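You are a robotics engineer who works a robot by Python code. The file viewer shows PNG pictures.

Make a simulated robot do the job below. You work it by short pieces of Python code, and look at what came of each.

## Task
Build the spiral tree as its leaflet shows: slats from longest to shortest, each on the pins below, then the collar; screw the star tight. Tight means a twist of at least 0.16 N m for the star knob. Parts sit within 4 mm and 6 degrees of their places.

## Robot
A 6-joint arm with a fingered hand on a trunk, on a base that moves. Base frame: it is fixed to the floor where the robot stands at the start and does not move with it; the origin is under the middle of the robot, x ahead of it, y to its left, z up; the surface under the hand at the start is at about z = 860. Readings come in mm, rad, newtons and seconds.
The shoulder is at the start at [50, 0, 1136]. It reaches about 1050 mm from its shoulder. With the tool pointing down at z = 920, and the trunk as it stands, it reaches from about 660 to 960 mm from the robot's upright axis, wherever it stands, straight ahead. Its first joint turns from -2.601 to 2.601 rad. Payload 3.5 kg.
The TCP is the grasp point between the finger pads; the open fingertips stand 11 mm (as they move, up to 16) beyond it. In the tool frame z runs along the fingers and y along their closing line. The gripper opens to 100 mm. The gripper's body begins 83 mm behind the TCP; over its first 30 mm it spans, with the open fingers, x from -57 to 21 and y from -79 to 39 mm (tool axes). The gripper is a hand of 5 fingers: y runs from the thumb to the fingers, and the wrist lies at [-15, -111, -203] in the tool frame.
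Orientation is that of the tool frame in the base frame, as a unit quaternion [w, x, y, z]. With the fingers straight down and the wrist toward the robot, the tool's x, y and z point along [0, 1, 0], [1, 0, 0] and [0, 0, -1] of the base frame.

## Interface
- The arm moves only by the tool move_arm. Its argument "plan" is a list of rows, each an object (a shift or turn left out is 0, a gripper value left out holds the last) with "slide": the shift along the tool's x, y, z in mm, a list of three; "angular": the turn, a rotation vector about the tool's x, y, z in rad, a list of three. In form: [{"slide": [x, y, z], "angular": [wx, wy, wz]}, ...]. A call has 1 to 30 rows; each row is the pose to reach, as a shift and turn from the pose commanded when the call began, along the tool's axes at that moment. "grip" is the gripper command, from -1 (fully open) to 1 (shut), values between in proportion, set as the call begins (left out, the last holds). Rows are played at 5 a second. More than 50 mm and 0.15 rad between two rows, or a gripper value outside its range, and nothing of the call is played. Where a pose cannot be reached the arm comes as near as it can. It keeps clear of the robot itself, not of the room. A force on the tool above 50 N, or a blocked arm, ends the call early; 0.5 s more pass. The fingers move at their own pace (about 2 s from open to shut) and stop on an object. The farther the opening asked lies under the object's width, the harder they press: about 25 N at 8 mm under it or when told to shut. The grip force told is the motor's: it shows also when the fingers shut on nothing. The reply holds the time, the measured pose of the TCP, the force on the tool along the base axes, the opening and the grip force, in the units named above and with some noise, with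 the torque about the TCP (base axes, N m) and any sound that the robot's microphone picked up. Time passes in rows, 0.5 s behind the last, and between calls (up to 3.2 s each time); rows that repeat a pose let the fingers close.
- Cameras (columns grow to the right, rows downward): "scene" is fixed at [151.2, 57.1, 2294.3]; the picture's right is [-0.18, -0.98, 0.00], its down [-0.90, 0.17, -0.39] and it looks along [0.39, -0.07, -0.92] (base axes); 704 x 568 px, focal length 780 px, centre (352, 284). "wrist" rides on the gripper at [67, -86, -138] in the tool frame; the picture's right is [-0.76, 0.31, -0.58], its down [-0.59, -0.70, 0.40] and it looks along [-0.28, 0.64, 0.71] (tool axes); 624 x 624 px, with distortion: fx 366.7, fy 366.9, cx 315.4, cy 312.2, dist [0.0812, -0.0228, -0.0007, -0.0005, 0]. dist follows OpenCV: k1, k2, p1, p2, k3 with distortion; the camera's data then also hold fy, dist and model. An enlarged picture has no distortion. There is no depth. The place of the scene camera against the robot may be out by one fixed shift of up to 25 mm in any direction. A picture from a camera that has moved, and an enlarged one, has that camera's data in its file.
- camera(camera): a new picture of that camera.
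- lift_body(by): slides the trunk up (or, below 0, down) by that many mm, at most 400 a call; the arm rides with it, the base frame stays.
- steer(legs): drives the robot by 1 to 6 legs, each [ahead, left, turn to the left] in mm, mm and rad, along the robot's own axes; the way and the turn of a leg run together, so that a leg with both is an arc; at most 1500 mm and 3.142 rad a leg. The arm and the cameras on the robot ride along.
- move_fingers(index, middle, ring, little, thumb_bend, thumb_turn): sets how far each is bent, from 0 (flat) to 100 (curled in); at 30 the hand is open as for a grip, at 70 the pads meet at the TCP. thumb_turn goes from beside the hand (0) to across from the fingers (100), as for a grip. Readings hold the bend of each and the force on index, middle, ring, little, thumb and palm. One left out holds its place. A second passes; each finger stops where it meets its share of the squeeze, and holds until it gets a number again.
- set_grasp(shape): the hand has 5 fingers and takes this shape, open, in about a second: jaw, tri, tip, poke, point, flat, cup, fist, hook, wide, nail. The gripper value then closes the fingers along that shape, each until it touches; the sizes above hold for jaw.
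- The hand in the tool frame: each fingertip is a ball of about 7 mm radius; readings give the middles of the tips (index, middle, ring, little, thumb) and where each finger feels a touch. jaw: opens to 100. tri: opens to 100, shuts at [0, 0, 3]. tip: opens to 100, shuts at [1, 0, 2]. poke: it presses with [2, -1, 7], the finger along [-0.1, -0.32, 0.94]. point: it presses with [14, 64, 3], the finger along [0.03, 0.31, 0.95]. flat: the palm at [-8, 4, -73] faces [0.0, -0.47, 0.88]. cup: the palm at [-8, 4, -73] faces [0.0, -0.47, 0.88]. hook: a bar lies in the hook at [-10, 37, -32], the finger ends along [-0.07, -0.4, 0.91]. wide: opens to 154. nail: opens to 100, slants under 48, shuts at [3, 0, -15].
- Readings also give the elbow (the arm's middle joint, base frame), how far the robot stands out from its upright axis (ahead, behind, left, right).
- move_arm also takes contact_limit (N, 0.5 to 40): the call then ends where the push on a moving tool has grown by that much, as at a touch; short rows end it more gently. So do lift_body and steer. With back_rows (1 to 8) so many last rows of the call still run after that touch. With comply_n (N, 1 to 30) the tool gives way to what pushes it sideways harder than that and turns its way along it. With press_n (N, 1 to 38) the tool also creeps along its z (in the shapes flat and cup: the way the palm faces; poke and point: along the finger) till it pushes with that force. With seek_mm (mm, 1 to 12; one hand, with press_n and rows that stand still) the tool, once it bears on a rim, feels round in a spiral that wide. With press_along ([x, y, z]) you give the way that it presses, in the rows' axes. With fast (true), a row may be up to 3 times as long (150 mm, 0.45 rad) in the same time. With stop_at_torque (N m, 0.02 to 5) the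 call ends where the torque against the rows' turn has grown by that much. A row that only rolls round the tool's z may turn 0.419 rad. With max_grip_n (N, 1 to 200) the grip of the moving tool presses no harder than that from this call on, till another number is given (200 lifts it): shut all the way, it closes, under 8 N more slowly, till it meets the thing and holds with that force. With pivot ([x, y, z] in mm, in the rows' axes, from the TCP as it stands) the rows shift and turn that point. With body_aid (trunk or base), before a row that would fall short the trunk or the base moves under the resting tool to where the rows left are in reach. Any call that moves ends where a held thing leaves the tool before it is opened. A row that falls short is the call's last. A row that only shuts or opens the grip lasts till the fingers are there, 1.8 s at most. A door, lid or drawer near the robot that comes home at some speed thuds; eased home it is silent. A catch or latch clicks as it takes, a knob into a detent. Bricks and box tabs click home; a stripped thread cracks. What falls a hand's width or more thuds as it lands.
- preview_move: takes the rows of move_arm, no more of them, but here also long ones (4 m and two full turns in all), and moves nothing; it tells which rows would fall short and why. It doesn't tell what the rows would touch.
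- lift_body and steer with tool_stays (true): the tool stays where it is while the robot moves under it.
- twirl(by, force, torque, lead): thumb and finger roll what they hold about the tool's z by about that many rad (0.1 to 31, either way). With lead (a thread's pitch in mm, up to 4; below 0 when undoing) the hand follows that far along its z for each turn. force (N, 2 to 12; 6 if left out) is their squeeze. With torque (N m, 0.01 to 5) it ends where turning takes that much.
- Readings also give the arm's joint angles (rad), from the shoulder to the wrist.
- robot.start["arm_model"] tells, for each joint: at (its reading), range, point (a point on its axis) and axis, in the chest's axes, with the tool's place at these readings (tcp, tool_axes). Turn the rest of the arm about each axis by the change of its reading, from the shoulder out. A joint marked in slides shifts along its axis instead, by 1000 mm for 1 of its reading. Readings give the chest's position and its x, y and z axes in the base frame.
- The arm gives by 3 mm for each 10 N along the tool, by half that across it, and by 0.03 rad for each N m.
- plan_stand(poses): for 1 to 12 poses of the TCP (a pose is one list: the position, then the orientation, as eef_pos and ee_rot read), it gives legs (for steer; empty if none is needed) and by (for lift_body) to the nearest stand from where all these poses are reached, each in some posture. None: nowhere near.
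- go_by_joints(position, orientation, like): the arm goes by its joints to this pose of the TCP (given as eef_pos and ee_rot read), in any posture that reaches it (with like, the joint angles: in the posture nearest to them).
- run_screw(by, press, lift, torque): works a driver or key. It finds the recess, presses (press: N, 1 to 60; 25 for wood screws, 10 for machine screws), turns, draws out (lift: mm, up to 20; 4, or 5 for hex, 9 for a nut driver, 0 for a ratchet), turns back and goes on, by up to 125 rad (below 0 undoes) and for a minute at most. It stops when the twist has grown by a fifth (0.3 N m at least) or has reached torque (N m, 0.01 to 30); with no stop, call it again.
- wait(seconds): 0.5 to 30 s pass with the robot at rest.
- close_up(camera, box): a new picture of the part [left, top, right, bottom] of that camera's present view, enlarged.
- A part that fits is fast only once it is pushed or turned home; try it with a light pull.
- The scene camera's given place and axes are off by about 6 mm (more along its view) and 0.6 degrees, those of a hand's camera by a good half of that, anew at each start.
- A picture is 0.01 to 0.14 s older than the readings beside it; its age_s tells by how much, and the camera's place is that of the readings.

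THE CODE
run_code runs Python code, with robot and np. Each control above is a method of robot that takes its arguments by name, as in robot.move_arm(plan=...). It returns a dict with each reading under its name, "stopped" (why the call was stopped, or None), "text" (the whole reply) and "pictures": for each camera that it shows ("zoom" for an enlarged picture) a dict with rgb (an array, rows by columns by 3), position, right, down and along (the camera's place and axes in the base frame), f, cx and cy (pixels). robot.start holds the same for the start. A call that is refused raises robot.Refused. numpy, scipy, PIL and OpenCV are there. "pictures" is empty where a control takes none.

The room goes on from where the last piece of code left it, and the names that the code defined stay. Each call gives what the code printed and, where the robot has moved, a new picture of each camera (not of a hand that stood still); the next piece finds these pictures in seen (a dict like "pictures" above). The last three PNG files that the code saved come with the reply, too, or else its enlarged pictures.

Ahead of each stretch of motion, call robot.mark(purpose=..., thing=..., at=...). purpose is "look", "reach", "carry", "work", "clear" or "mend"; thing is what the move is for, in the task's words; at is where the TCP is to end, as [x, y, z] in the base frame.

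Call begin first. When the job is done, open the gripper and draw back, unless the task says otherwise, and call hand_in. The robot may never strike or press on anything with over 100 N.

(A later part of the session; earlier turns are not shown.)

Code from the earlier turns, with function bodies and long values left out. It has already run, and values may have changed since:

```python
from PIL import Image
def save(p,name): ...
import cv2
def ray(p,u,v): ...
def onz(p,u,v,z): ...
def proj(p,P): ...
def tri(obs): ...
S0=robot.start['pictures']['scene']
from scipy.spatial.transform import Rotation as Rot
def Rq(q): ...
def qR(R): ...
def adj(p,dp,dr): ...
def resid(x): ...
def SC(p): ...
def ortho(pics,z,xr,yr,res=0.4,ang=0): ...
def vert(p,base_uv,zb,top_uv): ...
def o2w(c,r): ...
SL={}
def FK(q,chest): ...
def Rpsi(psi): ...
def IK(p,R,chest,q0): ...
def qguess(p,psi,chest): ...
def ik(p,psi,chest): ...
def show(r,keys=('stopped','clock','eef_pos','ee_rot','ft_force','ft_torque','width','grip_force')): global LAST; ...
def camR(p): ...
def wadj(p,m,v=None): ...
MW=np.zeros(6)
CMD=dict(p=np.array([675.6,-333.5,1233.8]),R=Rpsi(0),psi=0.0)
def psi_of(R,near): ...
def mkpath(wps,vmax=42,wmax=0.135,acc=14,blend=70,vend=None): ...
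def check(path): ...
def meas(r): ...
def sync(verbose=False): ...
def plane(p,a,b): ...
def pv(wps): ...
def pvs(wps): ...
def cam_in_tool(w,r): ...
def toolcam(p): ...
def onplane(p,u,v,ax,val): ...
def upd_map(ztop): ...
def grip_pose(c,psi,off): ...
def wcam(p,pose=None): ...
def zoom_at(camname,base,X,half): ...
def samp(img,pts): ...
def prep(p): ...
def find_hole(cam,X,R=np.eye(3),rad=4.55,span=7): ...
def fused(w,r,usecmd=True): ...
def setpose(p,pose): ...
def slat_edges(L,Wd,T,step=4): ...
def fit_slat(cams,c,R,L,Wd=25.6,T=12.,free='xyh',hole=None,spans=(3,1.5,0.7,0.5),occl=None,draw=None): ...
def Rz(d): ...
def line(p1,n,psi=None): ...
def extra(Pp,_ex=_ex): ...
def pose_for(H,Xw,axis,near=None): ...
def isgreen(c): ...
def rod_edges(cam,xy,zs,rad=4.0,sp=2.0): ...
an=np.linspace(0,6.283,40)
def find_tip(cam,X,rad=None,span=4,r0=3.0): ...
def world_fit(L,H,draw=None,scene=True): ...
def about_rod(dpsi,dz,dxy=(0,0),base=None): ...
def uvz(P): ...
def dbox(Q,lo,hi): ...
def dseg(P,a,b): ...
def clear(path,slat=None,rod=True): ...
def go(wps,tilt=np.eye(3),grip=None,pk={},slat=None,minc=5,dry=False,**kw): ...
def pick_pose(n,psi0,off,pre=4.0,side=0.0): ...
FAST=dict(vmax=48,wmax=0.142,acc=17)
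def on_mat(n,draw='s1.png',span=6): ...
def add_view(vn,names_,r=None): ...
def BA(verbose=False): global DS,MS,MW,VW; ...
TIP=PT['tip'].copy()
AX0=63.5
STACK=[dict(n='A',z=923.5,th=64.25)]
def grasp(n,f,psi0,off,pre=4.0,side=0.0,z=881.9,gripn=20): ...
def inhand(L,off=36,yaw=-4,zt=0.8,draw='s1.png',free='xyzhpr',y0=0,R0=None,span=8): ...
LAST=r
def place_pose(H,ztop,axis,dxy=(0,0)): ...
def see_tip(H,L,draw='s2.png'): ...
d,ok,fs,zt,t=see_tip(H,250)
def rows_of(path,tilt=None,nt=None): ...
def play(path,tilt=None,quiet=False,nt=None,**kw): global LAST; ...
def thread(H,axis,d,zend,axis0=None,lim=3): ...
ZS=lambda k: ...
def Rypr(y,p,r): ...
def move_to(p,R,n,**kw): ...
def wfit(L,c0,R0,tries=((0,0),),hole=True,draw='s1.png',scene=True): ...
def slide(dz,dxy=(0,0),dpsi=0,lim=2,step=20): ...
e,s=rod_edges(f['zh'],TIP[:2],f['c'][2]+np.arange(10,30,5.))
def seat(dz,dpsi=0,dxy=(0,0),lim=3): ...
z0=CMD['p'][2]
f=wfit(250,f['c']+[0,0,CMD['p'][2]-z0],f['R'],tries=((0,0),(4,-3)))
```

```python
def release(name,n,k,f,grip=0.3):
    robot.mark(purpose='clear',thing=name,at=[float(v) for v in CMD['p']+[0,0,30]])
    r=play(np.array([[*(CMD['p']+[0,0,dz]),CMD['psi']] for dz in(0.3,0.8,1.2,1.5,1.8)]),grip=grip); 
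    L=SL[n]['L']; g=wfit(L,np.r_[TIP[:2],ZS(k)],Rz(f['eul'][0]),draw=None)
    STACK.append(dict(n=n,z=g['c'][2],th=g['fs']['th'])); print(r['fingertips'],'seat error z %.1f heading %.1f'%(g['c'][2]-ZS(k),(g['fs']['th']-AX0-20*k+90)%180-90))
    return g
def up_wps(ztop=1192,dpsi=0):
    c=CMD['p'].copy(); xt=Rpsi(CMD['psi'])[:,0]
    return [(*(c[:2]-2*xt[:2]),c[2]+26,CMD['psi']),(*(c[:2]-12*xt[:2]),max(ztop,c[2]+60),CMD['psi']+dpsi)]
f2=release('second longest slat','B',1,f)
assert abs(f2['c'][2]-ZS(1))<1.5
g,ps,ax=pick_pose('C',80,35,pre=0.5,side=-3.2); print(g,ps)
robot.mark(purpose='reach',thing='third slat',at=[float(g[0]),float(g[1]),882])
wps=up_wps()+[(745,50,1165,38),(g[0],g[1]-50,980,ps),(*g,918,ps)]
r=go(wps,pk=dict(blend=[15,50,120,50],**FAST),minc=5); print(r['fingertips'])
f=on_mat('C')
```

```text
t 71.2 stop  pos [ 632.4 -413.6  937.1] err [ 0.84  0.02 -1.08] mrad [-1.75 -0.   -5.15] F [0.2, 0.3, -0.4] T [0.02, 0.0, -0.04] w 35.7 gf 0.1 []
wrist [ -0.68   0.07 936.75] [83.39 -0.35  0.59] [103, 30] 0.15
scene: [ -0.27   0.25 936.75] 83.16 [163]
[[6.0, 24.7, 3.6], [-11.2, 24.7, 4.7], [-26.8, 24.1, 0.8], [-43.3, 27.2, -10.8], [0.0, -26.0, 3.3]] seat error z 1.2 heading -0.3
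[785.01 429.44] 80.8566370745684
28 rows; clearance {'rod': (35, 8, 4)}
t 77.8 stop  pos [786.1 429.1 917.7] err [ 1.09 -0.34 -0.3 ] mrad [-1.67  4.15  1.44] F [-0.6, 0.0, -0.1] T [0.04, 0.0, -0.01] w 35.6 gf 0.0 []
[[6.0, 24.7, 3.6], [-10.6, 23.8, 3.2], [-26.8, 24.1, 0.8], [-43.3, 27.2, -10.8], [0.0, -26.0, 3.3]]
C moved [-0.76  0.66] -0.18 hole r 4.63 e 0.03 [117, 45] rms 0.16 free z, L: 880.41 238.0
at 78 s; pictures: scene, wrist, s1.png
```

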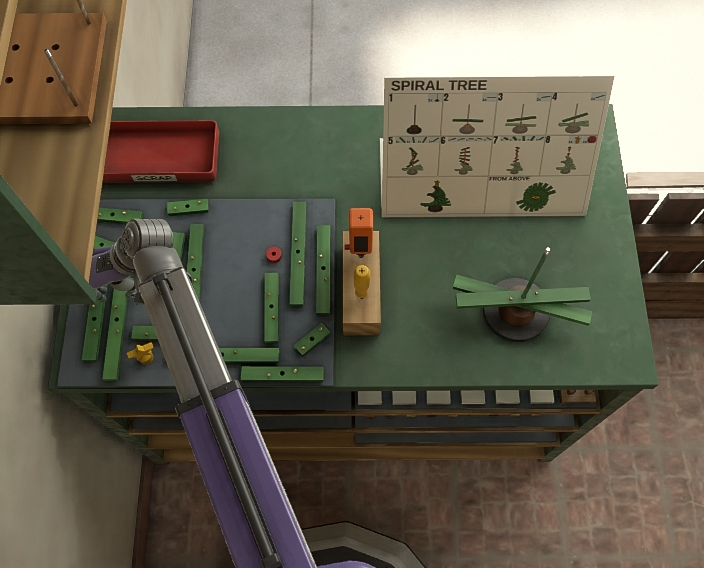

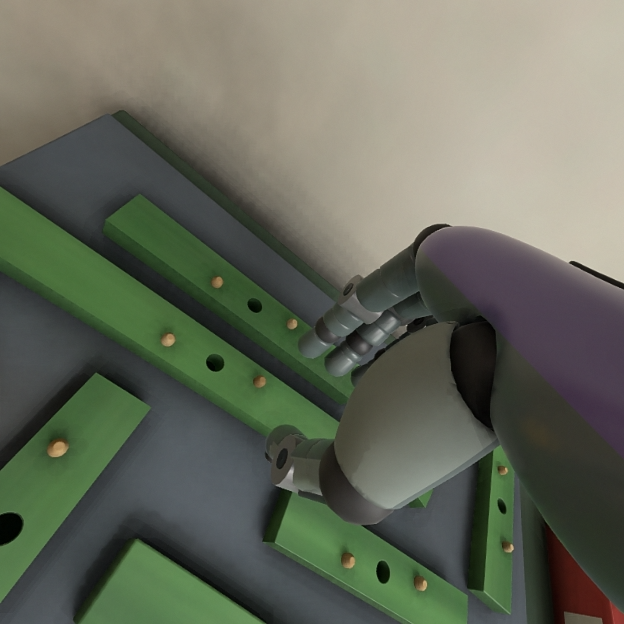

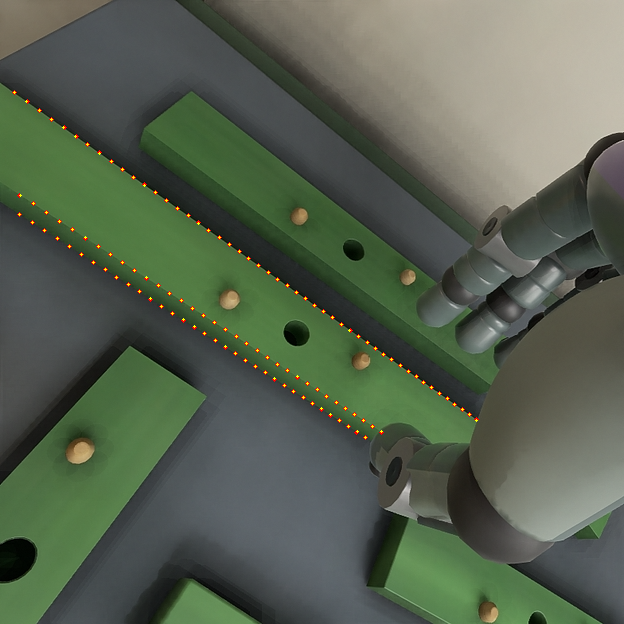

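```python
fI=on_mat('I',None); 
a=Rz(f['th'])[:2,1]; print('gap',(fI['c'][:2]-f['c'][:2])@a-26, fI['th']-f['th'])
z=robot.close_up(camera='wrist',box=[255,300,425,470])['pictures']['zoom']; tc=toolcam(z); im=z['rgb'].copy()
for t_ in np.array(LAST['fingertips'])[[0,1,4]]:
    d_=t_-tc['position']; d_/=np.linalg.norm(d_); u_=np.cross(d_,[0,0,1]); u_/=np.linalg.norm(u_); v_=np.cross(d_,u_)
    for uv in proj(tc,t_+7*np.cos(an)[:,None]*u_+7*np.sin(an)[:,None]*v_): cv2.circle(im,tuple(np.round(uv).astype(int)),1,(255,0,0),-1)
Image.fromarray(im).save('s1.png')
zs=SC(zoom_at('scene',SC(S0),[*TIP[:2],930],85)); save(zs,'s2.png')
for k,s_ in enumerate(STACK):
    fs=fit_slat([zs],[*TIP[:2],ZS(k)],Rz(s_['th']),262-12*k,26,12,free='xyh'); print(k,fs['c']-TIP,fs['th'],fs['n'])
```

```text
I moved [-0.78  0.86] -0.15 hole r 4.63 e 0.03 [125, 54] rms 0.25 free z, L: 881.25 166.0
gap 17.605826878655904 -0.05303241285843896
0 [   0.41   -0.3  -216.98] 63.3042977254523 [167]
1 [   0.19    0.08 -204.98] 83.09276267916792 [195]
at 78 s; pictures: s1.png, s2.png
```

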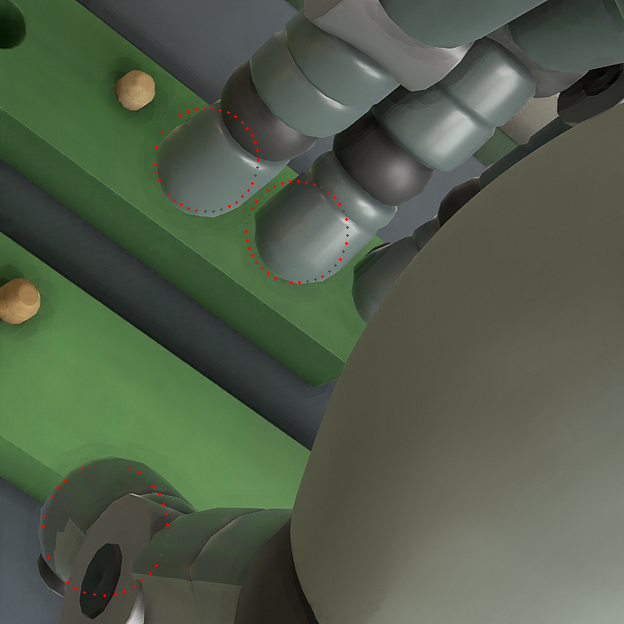

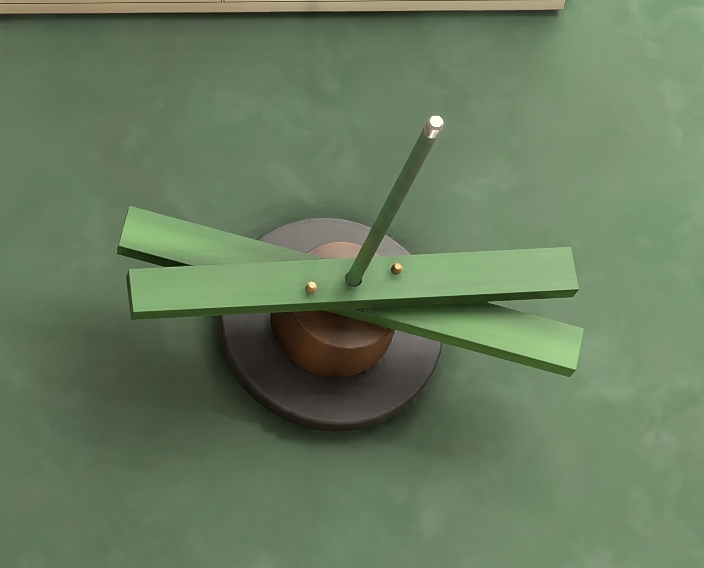

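```python
def grasp(n,f,psi0,off,pre=4.0,side=0.0,z=881.6,gripn=20):
    SL[n]['c']=f['c'][:2].copy(); SL[n]['th']=f['th']
    g,ps,ax=pick_pose(n,psi0,off,pre,side); z0=CMD['p'][2]
    path=np.array([[*(CMD['p'][:2]*0.3+g*0.7),z0-5,CMD['psi']*.3+ps*.7]]+[[*g,zz,ps] for zz in (z0-12,z+18,z+13,z+9,z+5.5,z+2.5,z+0.7,z)])
    r=play(path,tilt=np.eye(3),contact_limit=3)
    if r['stopped']:
        print(r['text'])
        if CMD['p'][2]>z+1.2: raise RuntimeError('touched early')
    r=play(line(CMD['p'],8),grip=1,max_grip_n=gripn); print(r['finger forces'],r['fingertips'])
    return r
r=grasp('C',f,80,35,pre=0.5,side=-3.2)
H=inhand(238,off=35,y0=1)
```

```text
t 80.2 stop  pos [783.  428.7 882.5] err [-1.21 -1.29  0.9 ] mrad [-1.67  4.15  2.66] F [0.4, -0.6, 0.0] T [-0.02, 0.0, 0.03] w 35.6 gf 0.0 []
t 82.4 stop  pos [783.  428.7 882.8] err [-1.21 -1.29  1.2 ] mrad [-1.67  4.15  4.65] F [0.1, -0.2, 1.1] T [0.0, 0.0, -0.02] w 17.4 gf 20.1 []
[11.5, 5.4, 2.3, 0.0, 19.1, 0.1] [[5.0, 14.9, 3.6], [-10.5, 14.1, 2.9], [-27.3, 12.5, -0.3], [-42.7, 11.2, -10.7], [1.1, -19.9, 2.5]]
in hand [34.67  1.38  2.24] yaw,pitch,roll [-6.35  0.47  0.8 ] n [123, 33] rms 0.14 hole r 4.58 e 0.04 {'x': 0.1, 'y': 0.12, 'z': 0.22, 'h': 0.15, 'p': 0.22, 'r': 0.33}
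at 82 s; pictures: scene, wrist, s1.png
```

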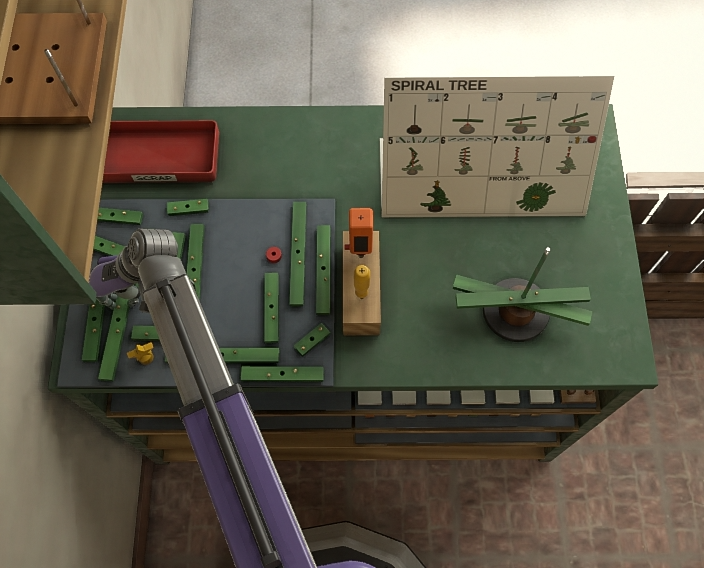

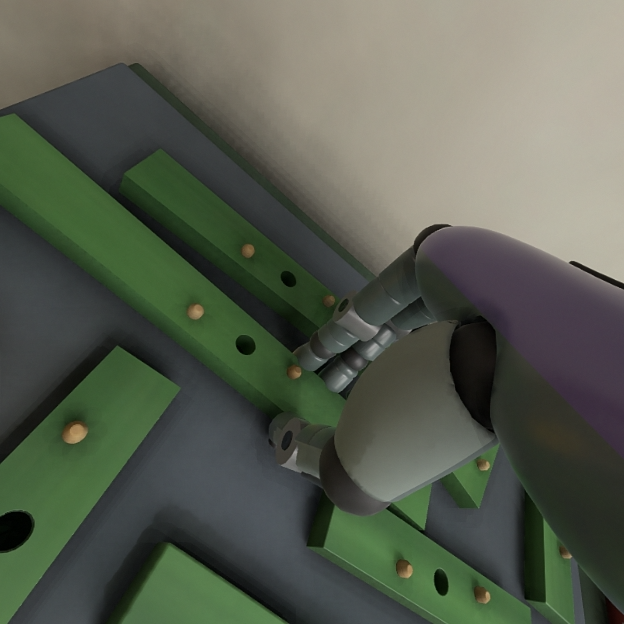

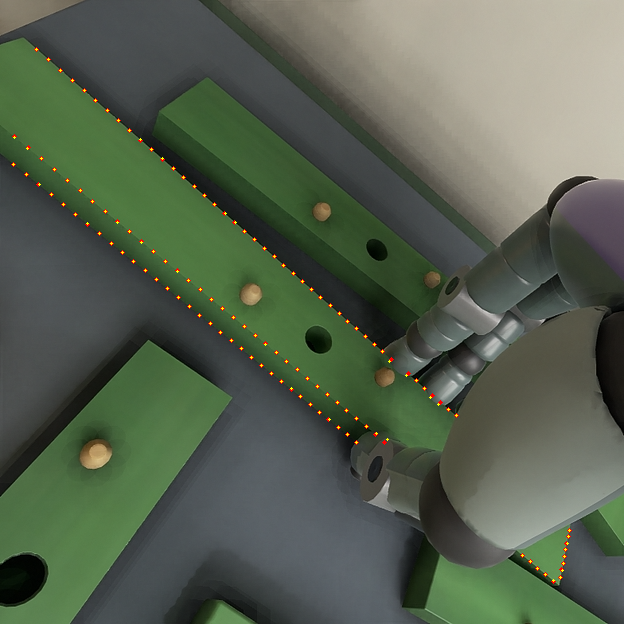

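```python
p,ps,tl=place_pose(H,TIP[2]+12+38,AX0+40); print(p,ps)
robot.mark(purpose='carry',thing='third slat',at=[float(p[0]),float(p[1]),948])
c=CMD['p'].copy()
r=go([(c[0],c[1],925,CMD['psi'])],pk=dict(acc=8)); print(r['finger forces'],r['fingertips'])
H=inhand(238,off=35,y0=0,zt=2.2)
for ps_ in(20,15,10,5,0,-5): 
    pp,_,_=place_pose(H,TIP[2]+50,ps_+90-5); print(ps_,pvs([(780,350,1000,60),(700,0,1190,0),(*pp,ps_)]))
```

```text
[ 651.79 -361.27 1192.64] 19.857437967809872
5 rows; clearance {}
t 83.7 stop  pos [783.7 430.3 924. ] err [-0.51  0.31 -1.  ] mrad [-1.67  4.15  2.66] F [-0.6, -0.5, -0.4] T [0.0, -0.02, 0.0] w 17.2 gf 19.8 []
[11.7, 5.9, 1.7, 0.1, 19.2, 0.0] [[5.0, 14.9, 3.6], [-10.5, 14.1, 2.9], [-27.3, 12.5, -0.3], [-42.7, 11.2, -10.7], [-0.1, -19.6, 2.9]]
in hand [34.64  1.07  2.46] yaw,pitch,roll [-5.77  0.88  1.32] n [124, 33] rms 0.15 hole r 4.61 e 0.03 {'x': 0.09, 'y': 0.12, 'z': 0.22, 'h': 0.14, 'p': 0.2, 'r': 0.34}
20 would fall short: row 3 (row 3: the arm would meet the robot's body; short by 35.0 mm and 0.035
15 ok
10 ok
5 ok
0 ok
-5 ok
at 84 s; pictures: scene, wrist, s1.png
```

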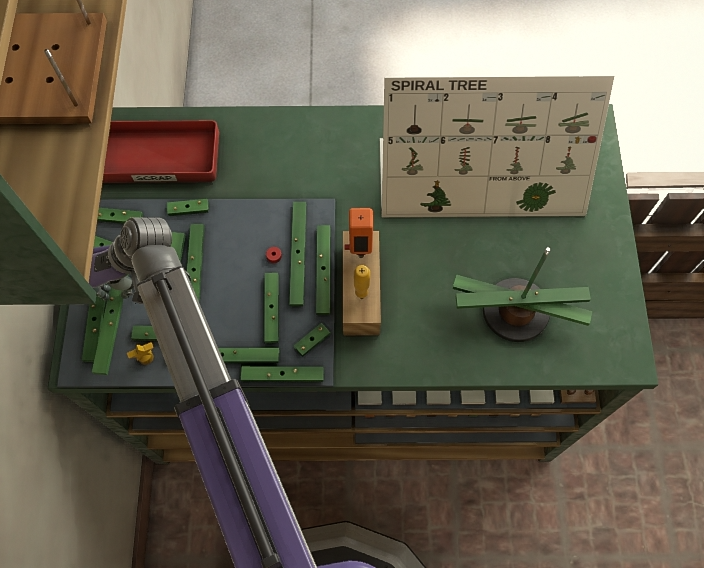

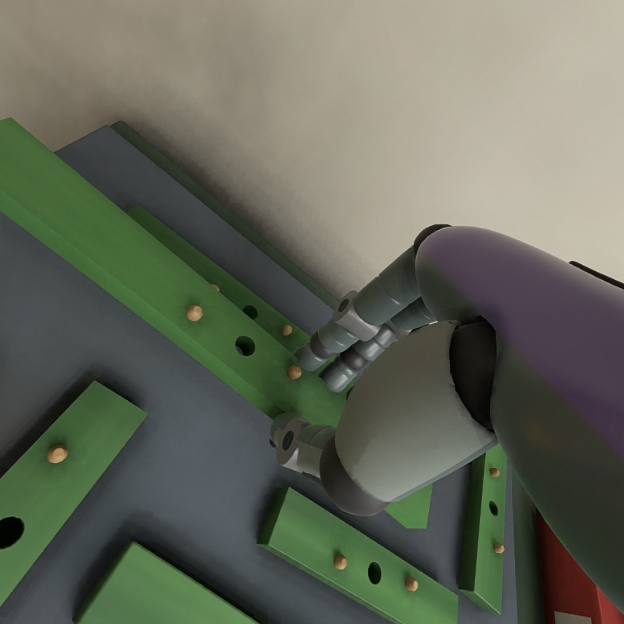

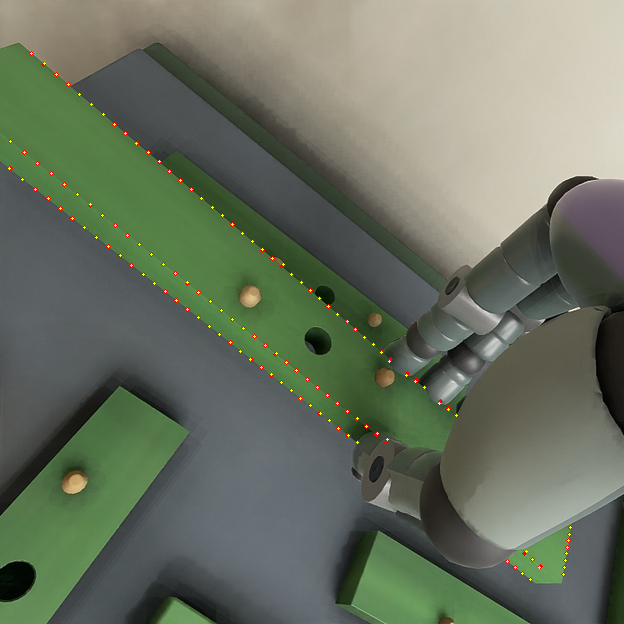

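```python
AXH=96.5
p,ps,tl=place_pose(H,TIP[2]+12+38,AXH); c=CMD['p'].copy()
wps=[(c[0],c[1]-8,1000,CMD['psi']),(775,230,1090,62),(730,40,1190,36),(*p,ps)]
CARRY=dict(vmax=44,wmax=0.13,acc=12)
r=go(wps,tilt=tl,pk=dict(blend=[50,90,120],**CARRY),slat=(35,238),minc=15); print(r['finger forces'],r['fingertips'])
H=inhand(238,off=35,y0=0,zt=2.5)
d,ok,fs,zt,t=see_tip(H,238); print(ok)
save(robot.close_up(camera='wrist',box=[20,380,240,600])['pictures']['zoom'],'s3.png')
```

```text
24 rows; clearance {'cab': (44, 3, 19), 'star': (12, 0, 63), 'rod': (29, 21, 55)}
Traceback (most recent call last):
  File "code55", line 6, in <module>
    r=go(wps,tilt=tl,pk=dict(blend=[50,90,120],**CARRY),slat=(35,238),minc=15); print(r['finger forces'],r['fingertips'])
  File "code37", line 36, in go
    if cl and min(v[0] for v in cl.values())<minc: raise RuntimeError('clearance')
                                                   ^^^^^^^^^^^^^^^^^^^^^^^^^^^^^^^
RuntimeError: clearance
at 84 s; pictures: scene, wrist
```

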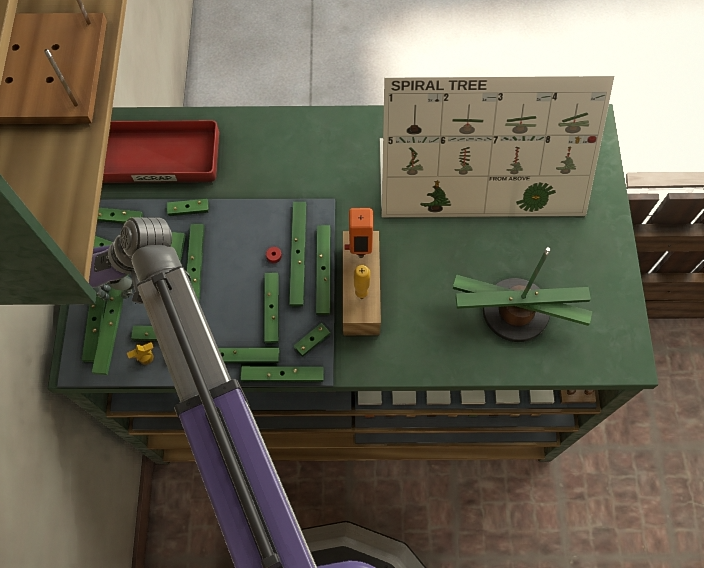

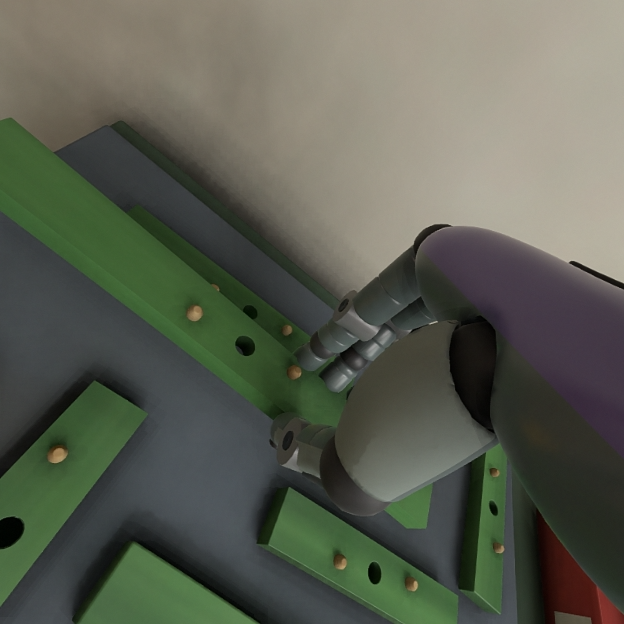

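```python
r=go(wps,tilt=tl,pk=dict(blend=[50,90,120],**CARRY),slat=(35,238),minc=10); print(r['finger forces'],r['fingertips'])
H=inhand(238,off=35,y0=0,zt=2.5)
d,ok,fs,zt,t=see_tip(H,238); print(ok)
save(robot.close_up(camera='wrist',box=[20,380,240,600])['pictures']['zoom'],'s3.png')
```

```text
24 rows; clearance {'cab': (44, 3, 19), 'star': (12, 0, 63), 'rod': (29, 21, 55)}
t 89.6 stop  pos [ 646.6 -362.7 1193.8] err [-1.02 -0.42  1.16] mrad [-0.92  5.    0.98] F [-0.1, 0.4, 0.4] T [0.01, -0.02, 0.01] w 16.2 gf 19.9 []
[10.9, 6.3, 1.4, 0.0, 18.5, 0.0] [[6.1, 14.5, 3.8], [-11.0, 14.6, 4.0], [-27.3, 12.5, -0.3], [-42.7, 11.2, -10.7], [-0.1, -19.6, 2.9]]
in hand [34.03  0.31  1.63] yaw,pitch,roll [-4.26 -1.44  1.66] n [108, 34] rms 0.09 hole r 4.73 e 0.02 {'x': 0.09, 'y': 0.14, 'z': 0.26, 'h': 0.38, 'p': 0.61, 'r': 0.32}
tip seen [1.36 0.45] e 0.012 n 87 side by rod 0.72 by tip 0.61 | hole-tip [-1.99 -1.22 50.81] [98.06 -1.99  0.62]
scene hole-tip [-1.95 -1.01 50.81] 98.25 [144]
True
at 90 s; pictures: scene, wrist, s1.png, s2.png, s3.png
```

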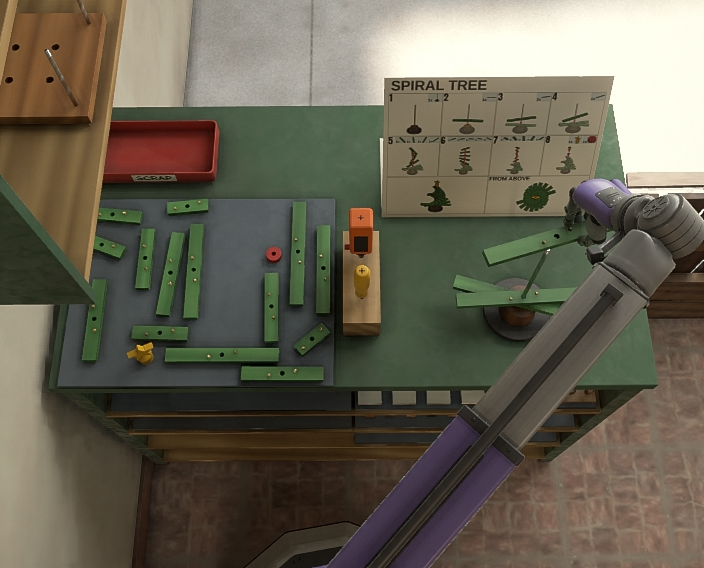

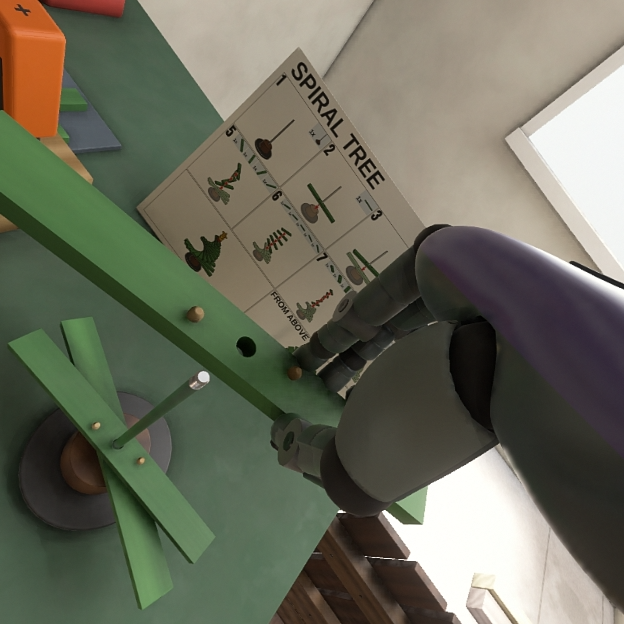

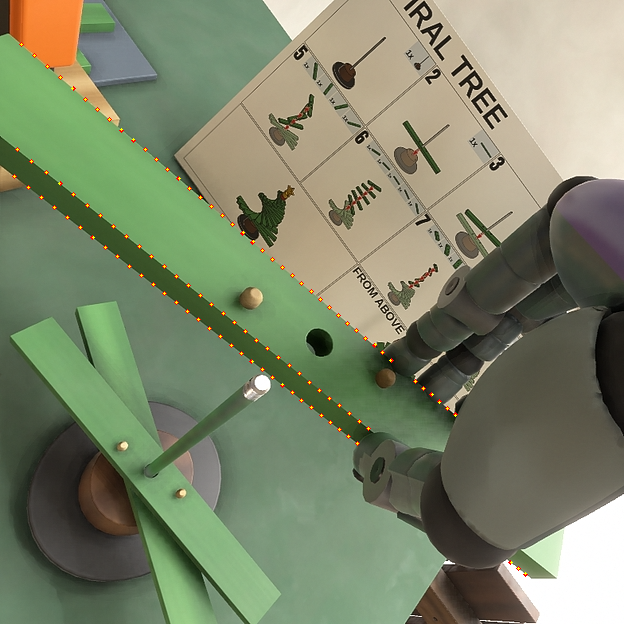

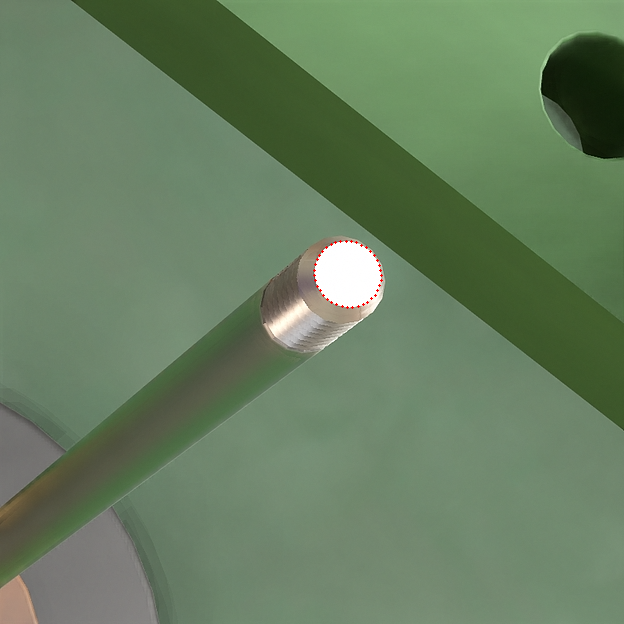

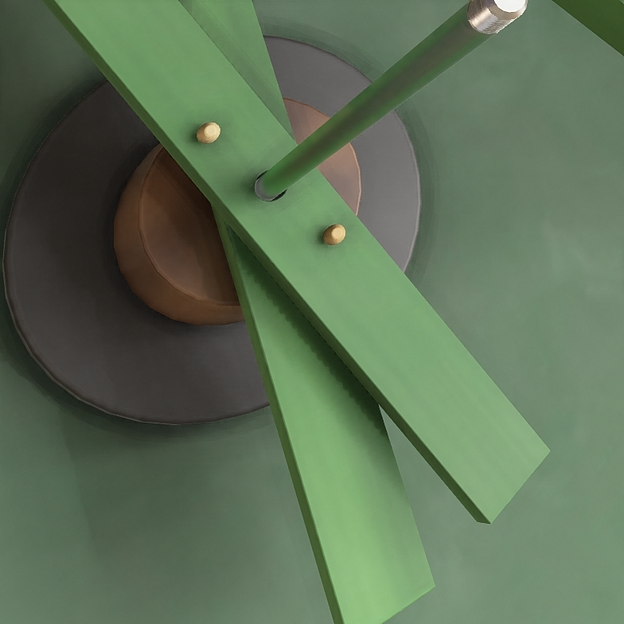

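```python
def approach(H,axis,d,gap=5):
    p,ps,tl=place_pose(H,TIP[2]+12+gap,axis,d); ps+=360*np.round((CMD['psi']-ps)/360); a=np.r_[CMD['p'],CMD['psi']]; b=np.r_[p,ps]
    path=np.array([a+(b-a)*[s,s,t,s] for s,t in((.3,.15),(.7,.45),(.95,.75),(1,.93),(1,1))])
    return play(path,tilt=tl,nt=3)
def near_check(H,L):
    H=inhand(L,off=H['c'][0],y0=H['c'][1],zt=H['c'][2],yaw=H['eul'][0],span=3,draw=None)
    pose=(CMD['p'].copy(),CMD['R'].copy()); cb=wadj(setpose(dict(H['w']),pose),MW)
    zt=wadj(setpose(zoom_at('wrist',cb,TIP-[0,0,40],52),pose),MW)
    e,s=rod_edges(zt,TIP[:2],np.arange(TIP[2]-62,TIP[2]-24,4.),sp=2.5); good=np.abs(e[:,2]-7.93)<0.25
    lat=np.median(e[good,1]) if good.sum()>1 else np.nan
    cw_=pose[0]+pose[1]@H['c']; Rw=pose[1]@H['R']; ew=(cw_-TIP)[:2]
    zs=SC(zoom_at('scene',SC(S0),cw_,int(max(50,L*0.42)))); fs=fit_slat([zs],cw_,Rw,L,26,12,free='xyh'); es=(fs['c']-TIP)[:2]
    print('hole-rod: commanded frame',ew,'side by wrist %.2f'%(ew@s[:2]-lat),'| scene',es,'side %.2f'%(es@s[:2]),fs['n'],'heading',round(fs['th'],2),Rot.from_matrix(Rw).as_euler('ZYX',degrees=True),'s',s[:2])
    return H,ew,es,s[:2],lat,fs
r=approach(H,AXH,d)
H,ew,es,s,lat,fs=near_check(H,238)
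```

```text
t 90.9 stop  pos [ 649.5 -361.3 1160.5] err [ 0.82 -0.14  0.31] mrad [1.11 4.71 2.16] F [-0.3, -0.2, -0.9] T [-0.02, 0.02, 0.0] w 16.2 gf 19.2 []
in hand [34.18  0.31  1.61] yaw,pitch,roll [-4.28 -1.42  1.7 ] n [112, 35] rms 0.12 hole r 4.70 e 0.02 {'x': 0.09, 'y': 0.15, 'z': 0.27, 'h': 0.39, 'p': 0.64, 'r': 0.32}
hole-rod: commanded frame [1.33 0.59] side by wrist 0.41 | scene [1.23 0.47] side 0.72 [140] heading 96.63 [96.48  0.32  0.34] s [0.22 0.98]
at 91 s; pictures: scene, wrist, 334_zoom.png, 335_zoom.png, 336_zoom.png
```

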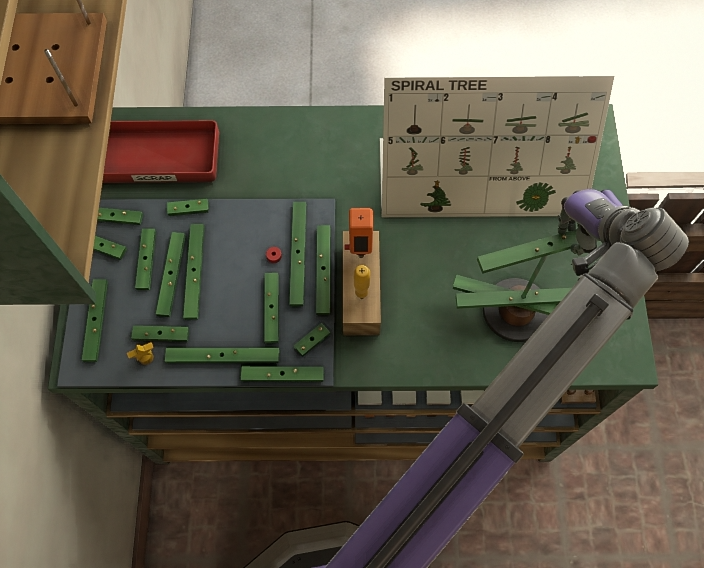

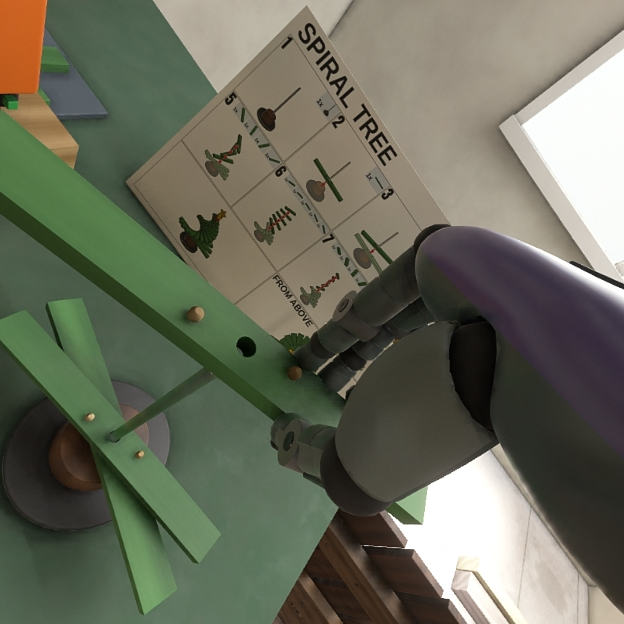

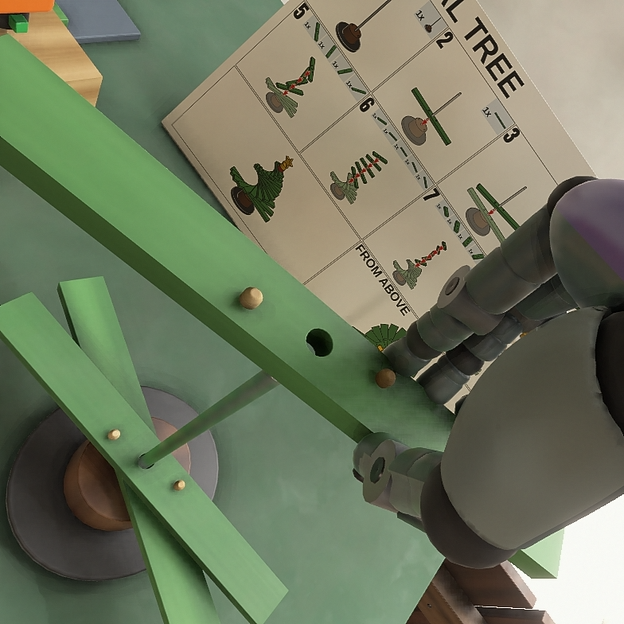

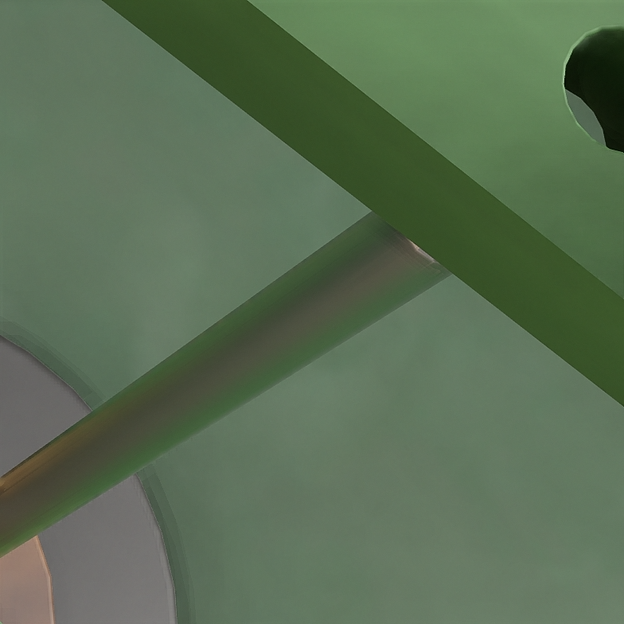

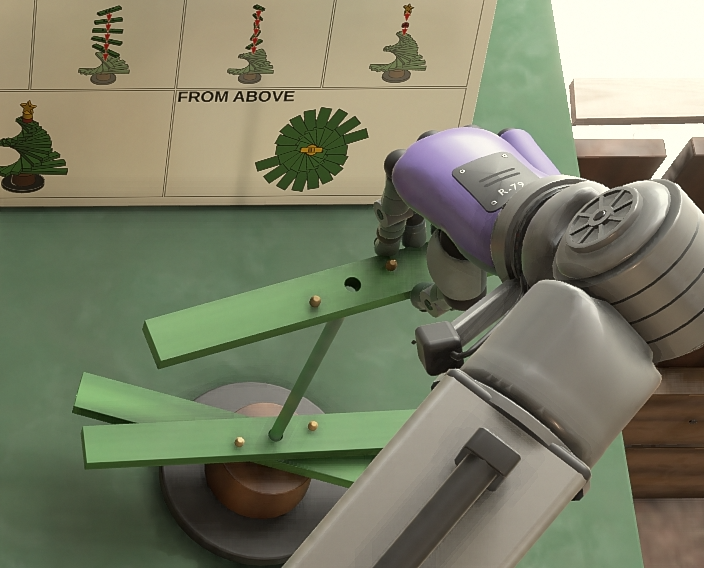

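```python
def thread(H,axis,d,zend,axis0=None,lim=2.2):
    """from 5 mm over the tip: pass it, slide down till the slat's top is at zend"""
    axis0=axis if axis0 is None else axis0; zt=TIP[2]+12; path=[]
    zs=[zt+3.6,zt+2,zt+.3,zt-2,zt-5.5,zt-10,zt-16]; zs=[z for z in zs if z>zend+2]
    n=max(1,int(np.ceil((zs[-1]-zend)/(25 if abs(axis-axis0)<1 else 10)))); n=min(n,22); z2=np.linspace(zs[-1],zend,n+1)[1:]
    for z,ax in [(z,axis0) for z in zs]+[(z,axis0+(axis-axis0)*np.clip((i+1-0.3*n)/(0.62*n),0,1)) for i,z in enumerate(z2)]:
        p,ps,tl=place_pose(H,z,ax,d); ps+=360*np.round((CMD['psi']-ps)/360); path.append(np.r_[p,ps])
    path=np.array(path); t=robot.preview_move(plan=rows_of(path,tl,1)[0])['text'].split('\n')[0]
    if not t.startswith('every'): raise RuntimeError(t)
    return play(path,tilt=tl,nt=1,contact_limit=lim)
def held_fit(H,L,draw='s1.png',tries=((0,0),(2,-3),(4,-6))):
    f=wfit(L,CMD['p']+CMD['R']@H['c'],CMD['R']@H['R'],tries=tries,draw=draw)
    e,s=rod_edges(f['zh'],TIP[:2],np.minimum(TIP[2]-2,f['c'][2]+np.arange(8,30,4.))); good=np.abs(e[:,2]-7.93)<0.25
    print('rod side %.2f'%(np.median(e[good,1]) if good.any() else np.nan),s[:2]); return f
r=thread(H,AX0+40,np.array([0.15,0.25]),ZS(2)+9.5,axis0=AXH)
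f=held_fit(H,238)
```

```text
t 98.2 stop stopped in row 20: the force on the tool changed by as much  pos [ 650.5 -362.5 1015.6] err [-1.05 -1.98 55.91] mrad [  0.93   5.19 -46.27] F [-0.1, -1.7, -1.0] T [-0.03, -0.03, -0.01] w 16.3 gf 20.9 []
wrist [  -0.41   -0.24 1014.08] [100.8    0.11  -0.01] [105, 40] 0.05
scene: [  -0.74    0.81 1014.08] 100.75 [130]
rod side -0.59 [0.13 0.99]
at 98 s; pictures: scene, wrist, s1.png
```

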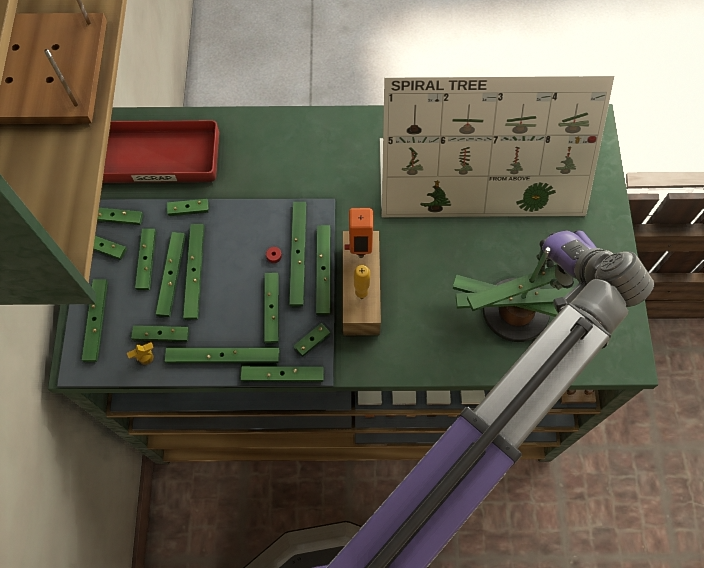

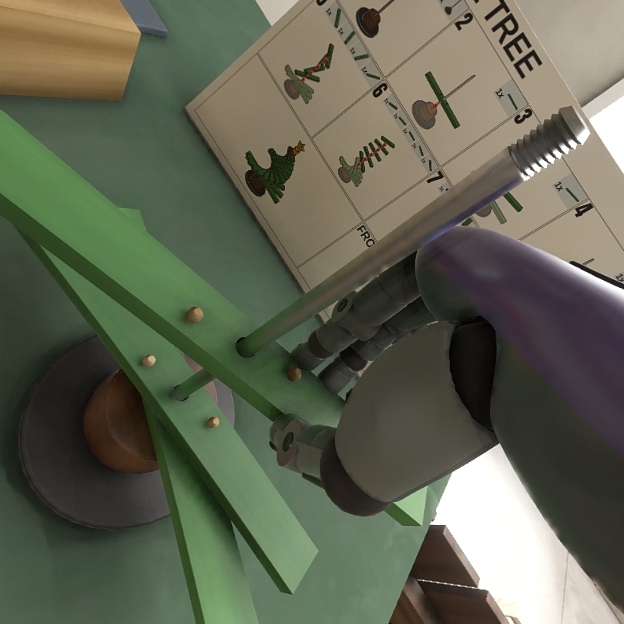

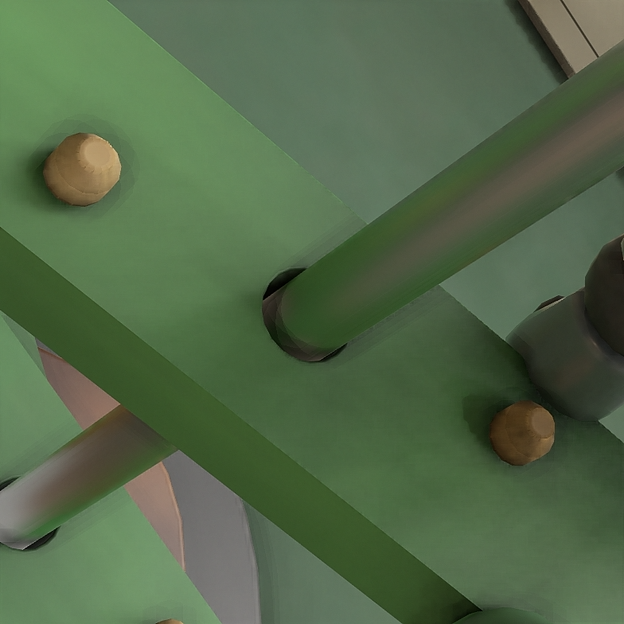

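```python
print(LAST['finger forces'],LAST.get('touch'),CMD['p'])
zs=robot.close_up(camera='scene',box=[490,220,610,320])['pictures']['zoom']; save(zs,'s1.png')
print(find_tip(SC(zs),TIP,rad=3,span=2)[2]-TIP)
```

```text
[10.9, 7.2, 2.2, 0.0, 18.9, 0.1] [[7.4, 9.5, 3.1], [-11.1, 8.9, 4.1], [-26.9, 7.4, 4.2], None, [-0.3, -15.8, 3.3]] [ 649.94 -361.35 1016.83]
[-0.01  0.04  0.  ]
at 98 s; pictures: s1.png
```

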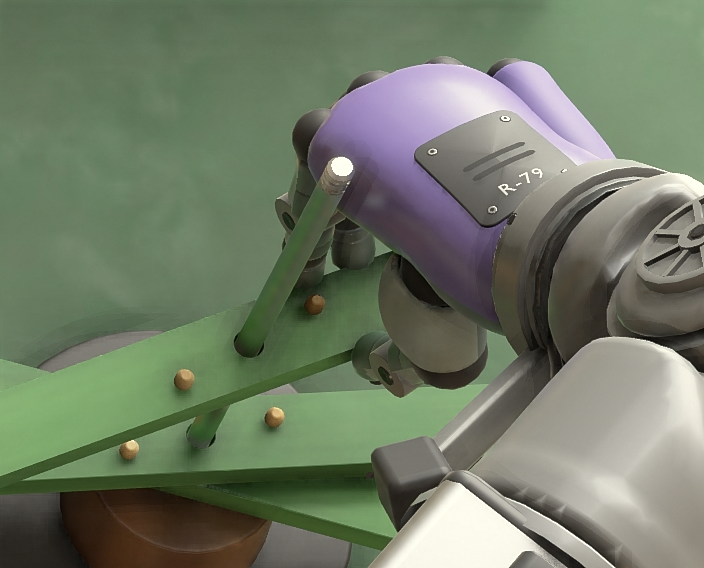

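```python
z0=CMD['p'][2]; dz=f['c'][2]-(ZS(2)+9.5); n=6
path=np.array([about_rod(2.75*min(1,(i+1)/5),-d_,np.array([0.3,-0.7])) for i,d_ in enumerate(np.r_[2,np.linspace(0,dz,n+1)[1:]])])
r=play(path,contact_limit=3)
f=held_fit(H,238)
```

```text
t 101.0 stop  pos [ 651.9 -360.4  959.7] err [ 0.08  1.2  -0.04] mrad [ 0.9  -0.13 -5.82] F [0.5, -0.2, -0.5] T [-0.01, -0.03, 0.0] w 16.3 gf 19.4 []
wrist [ -0.26  -1.01 957.79] [103.58  -0.74  -0.09] [108, 39] 0.10
scene: [  0.45   0.18 957.79] 103.28 [138]
rod side -0.83 [0.08 1.  ]
at 101 s; pictures: scene, wrist, s1.png
```

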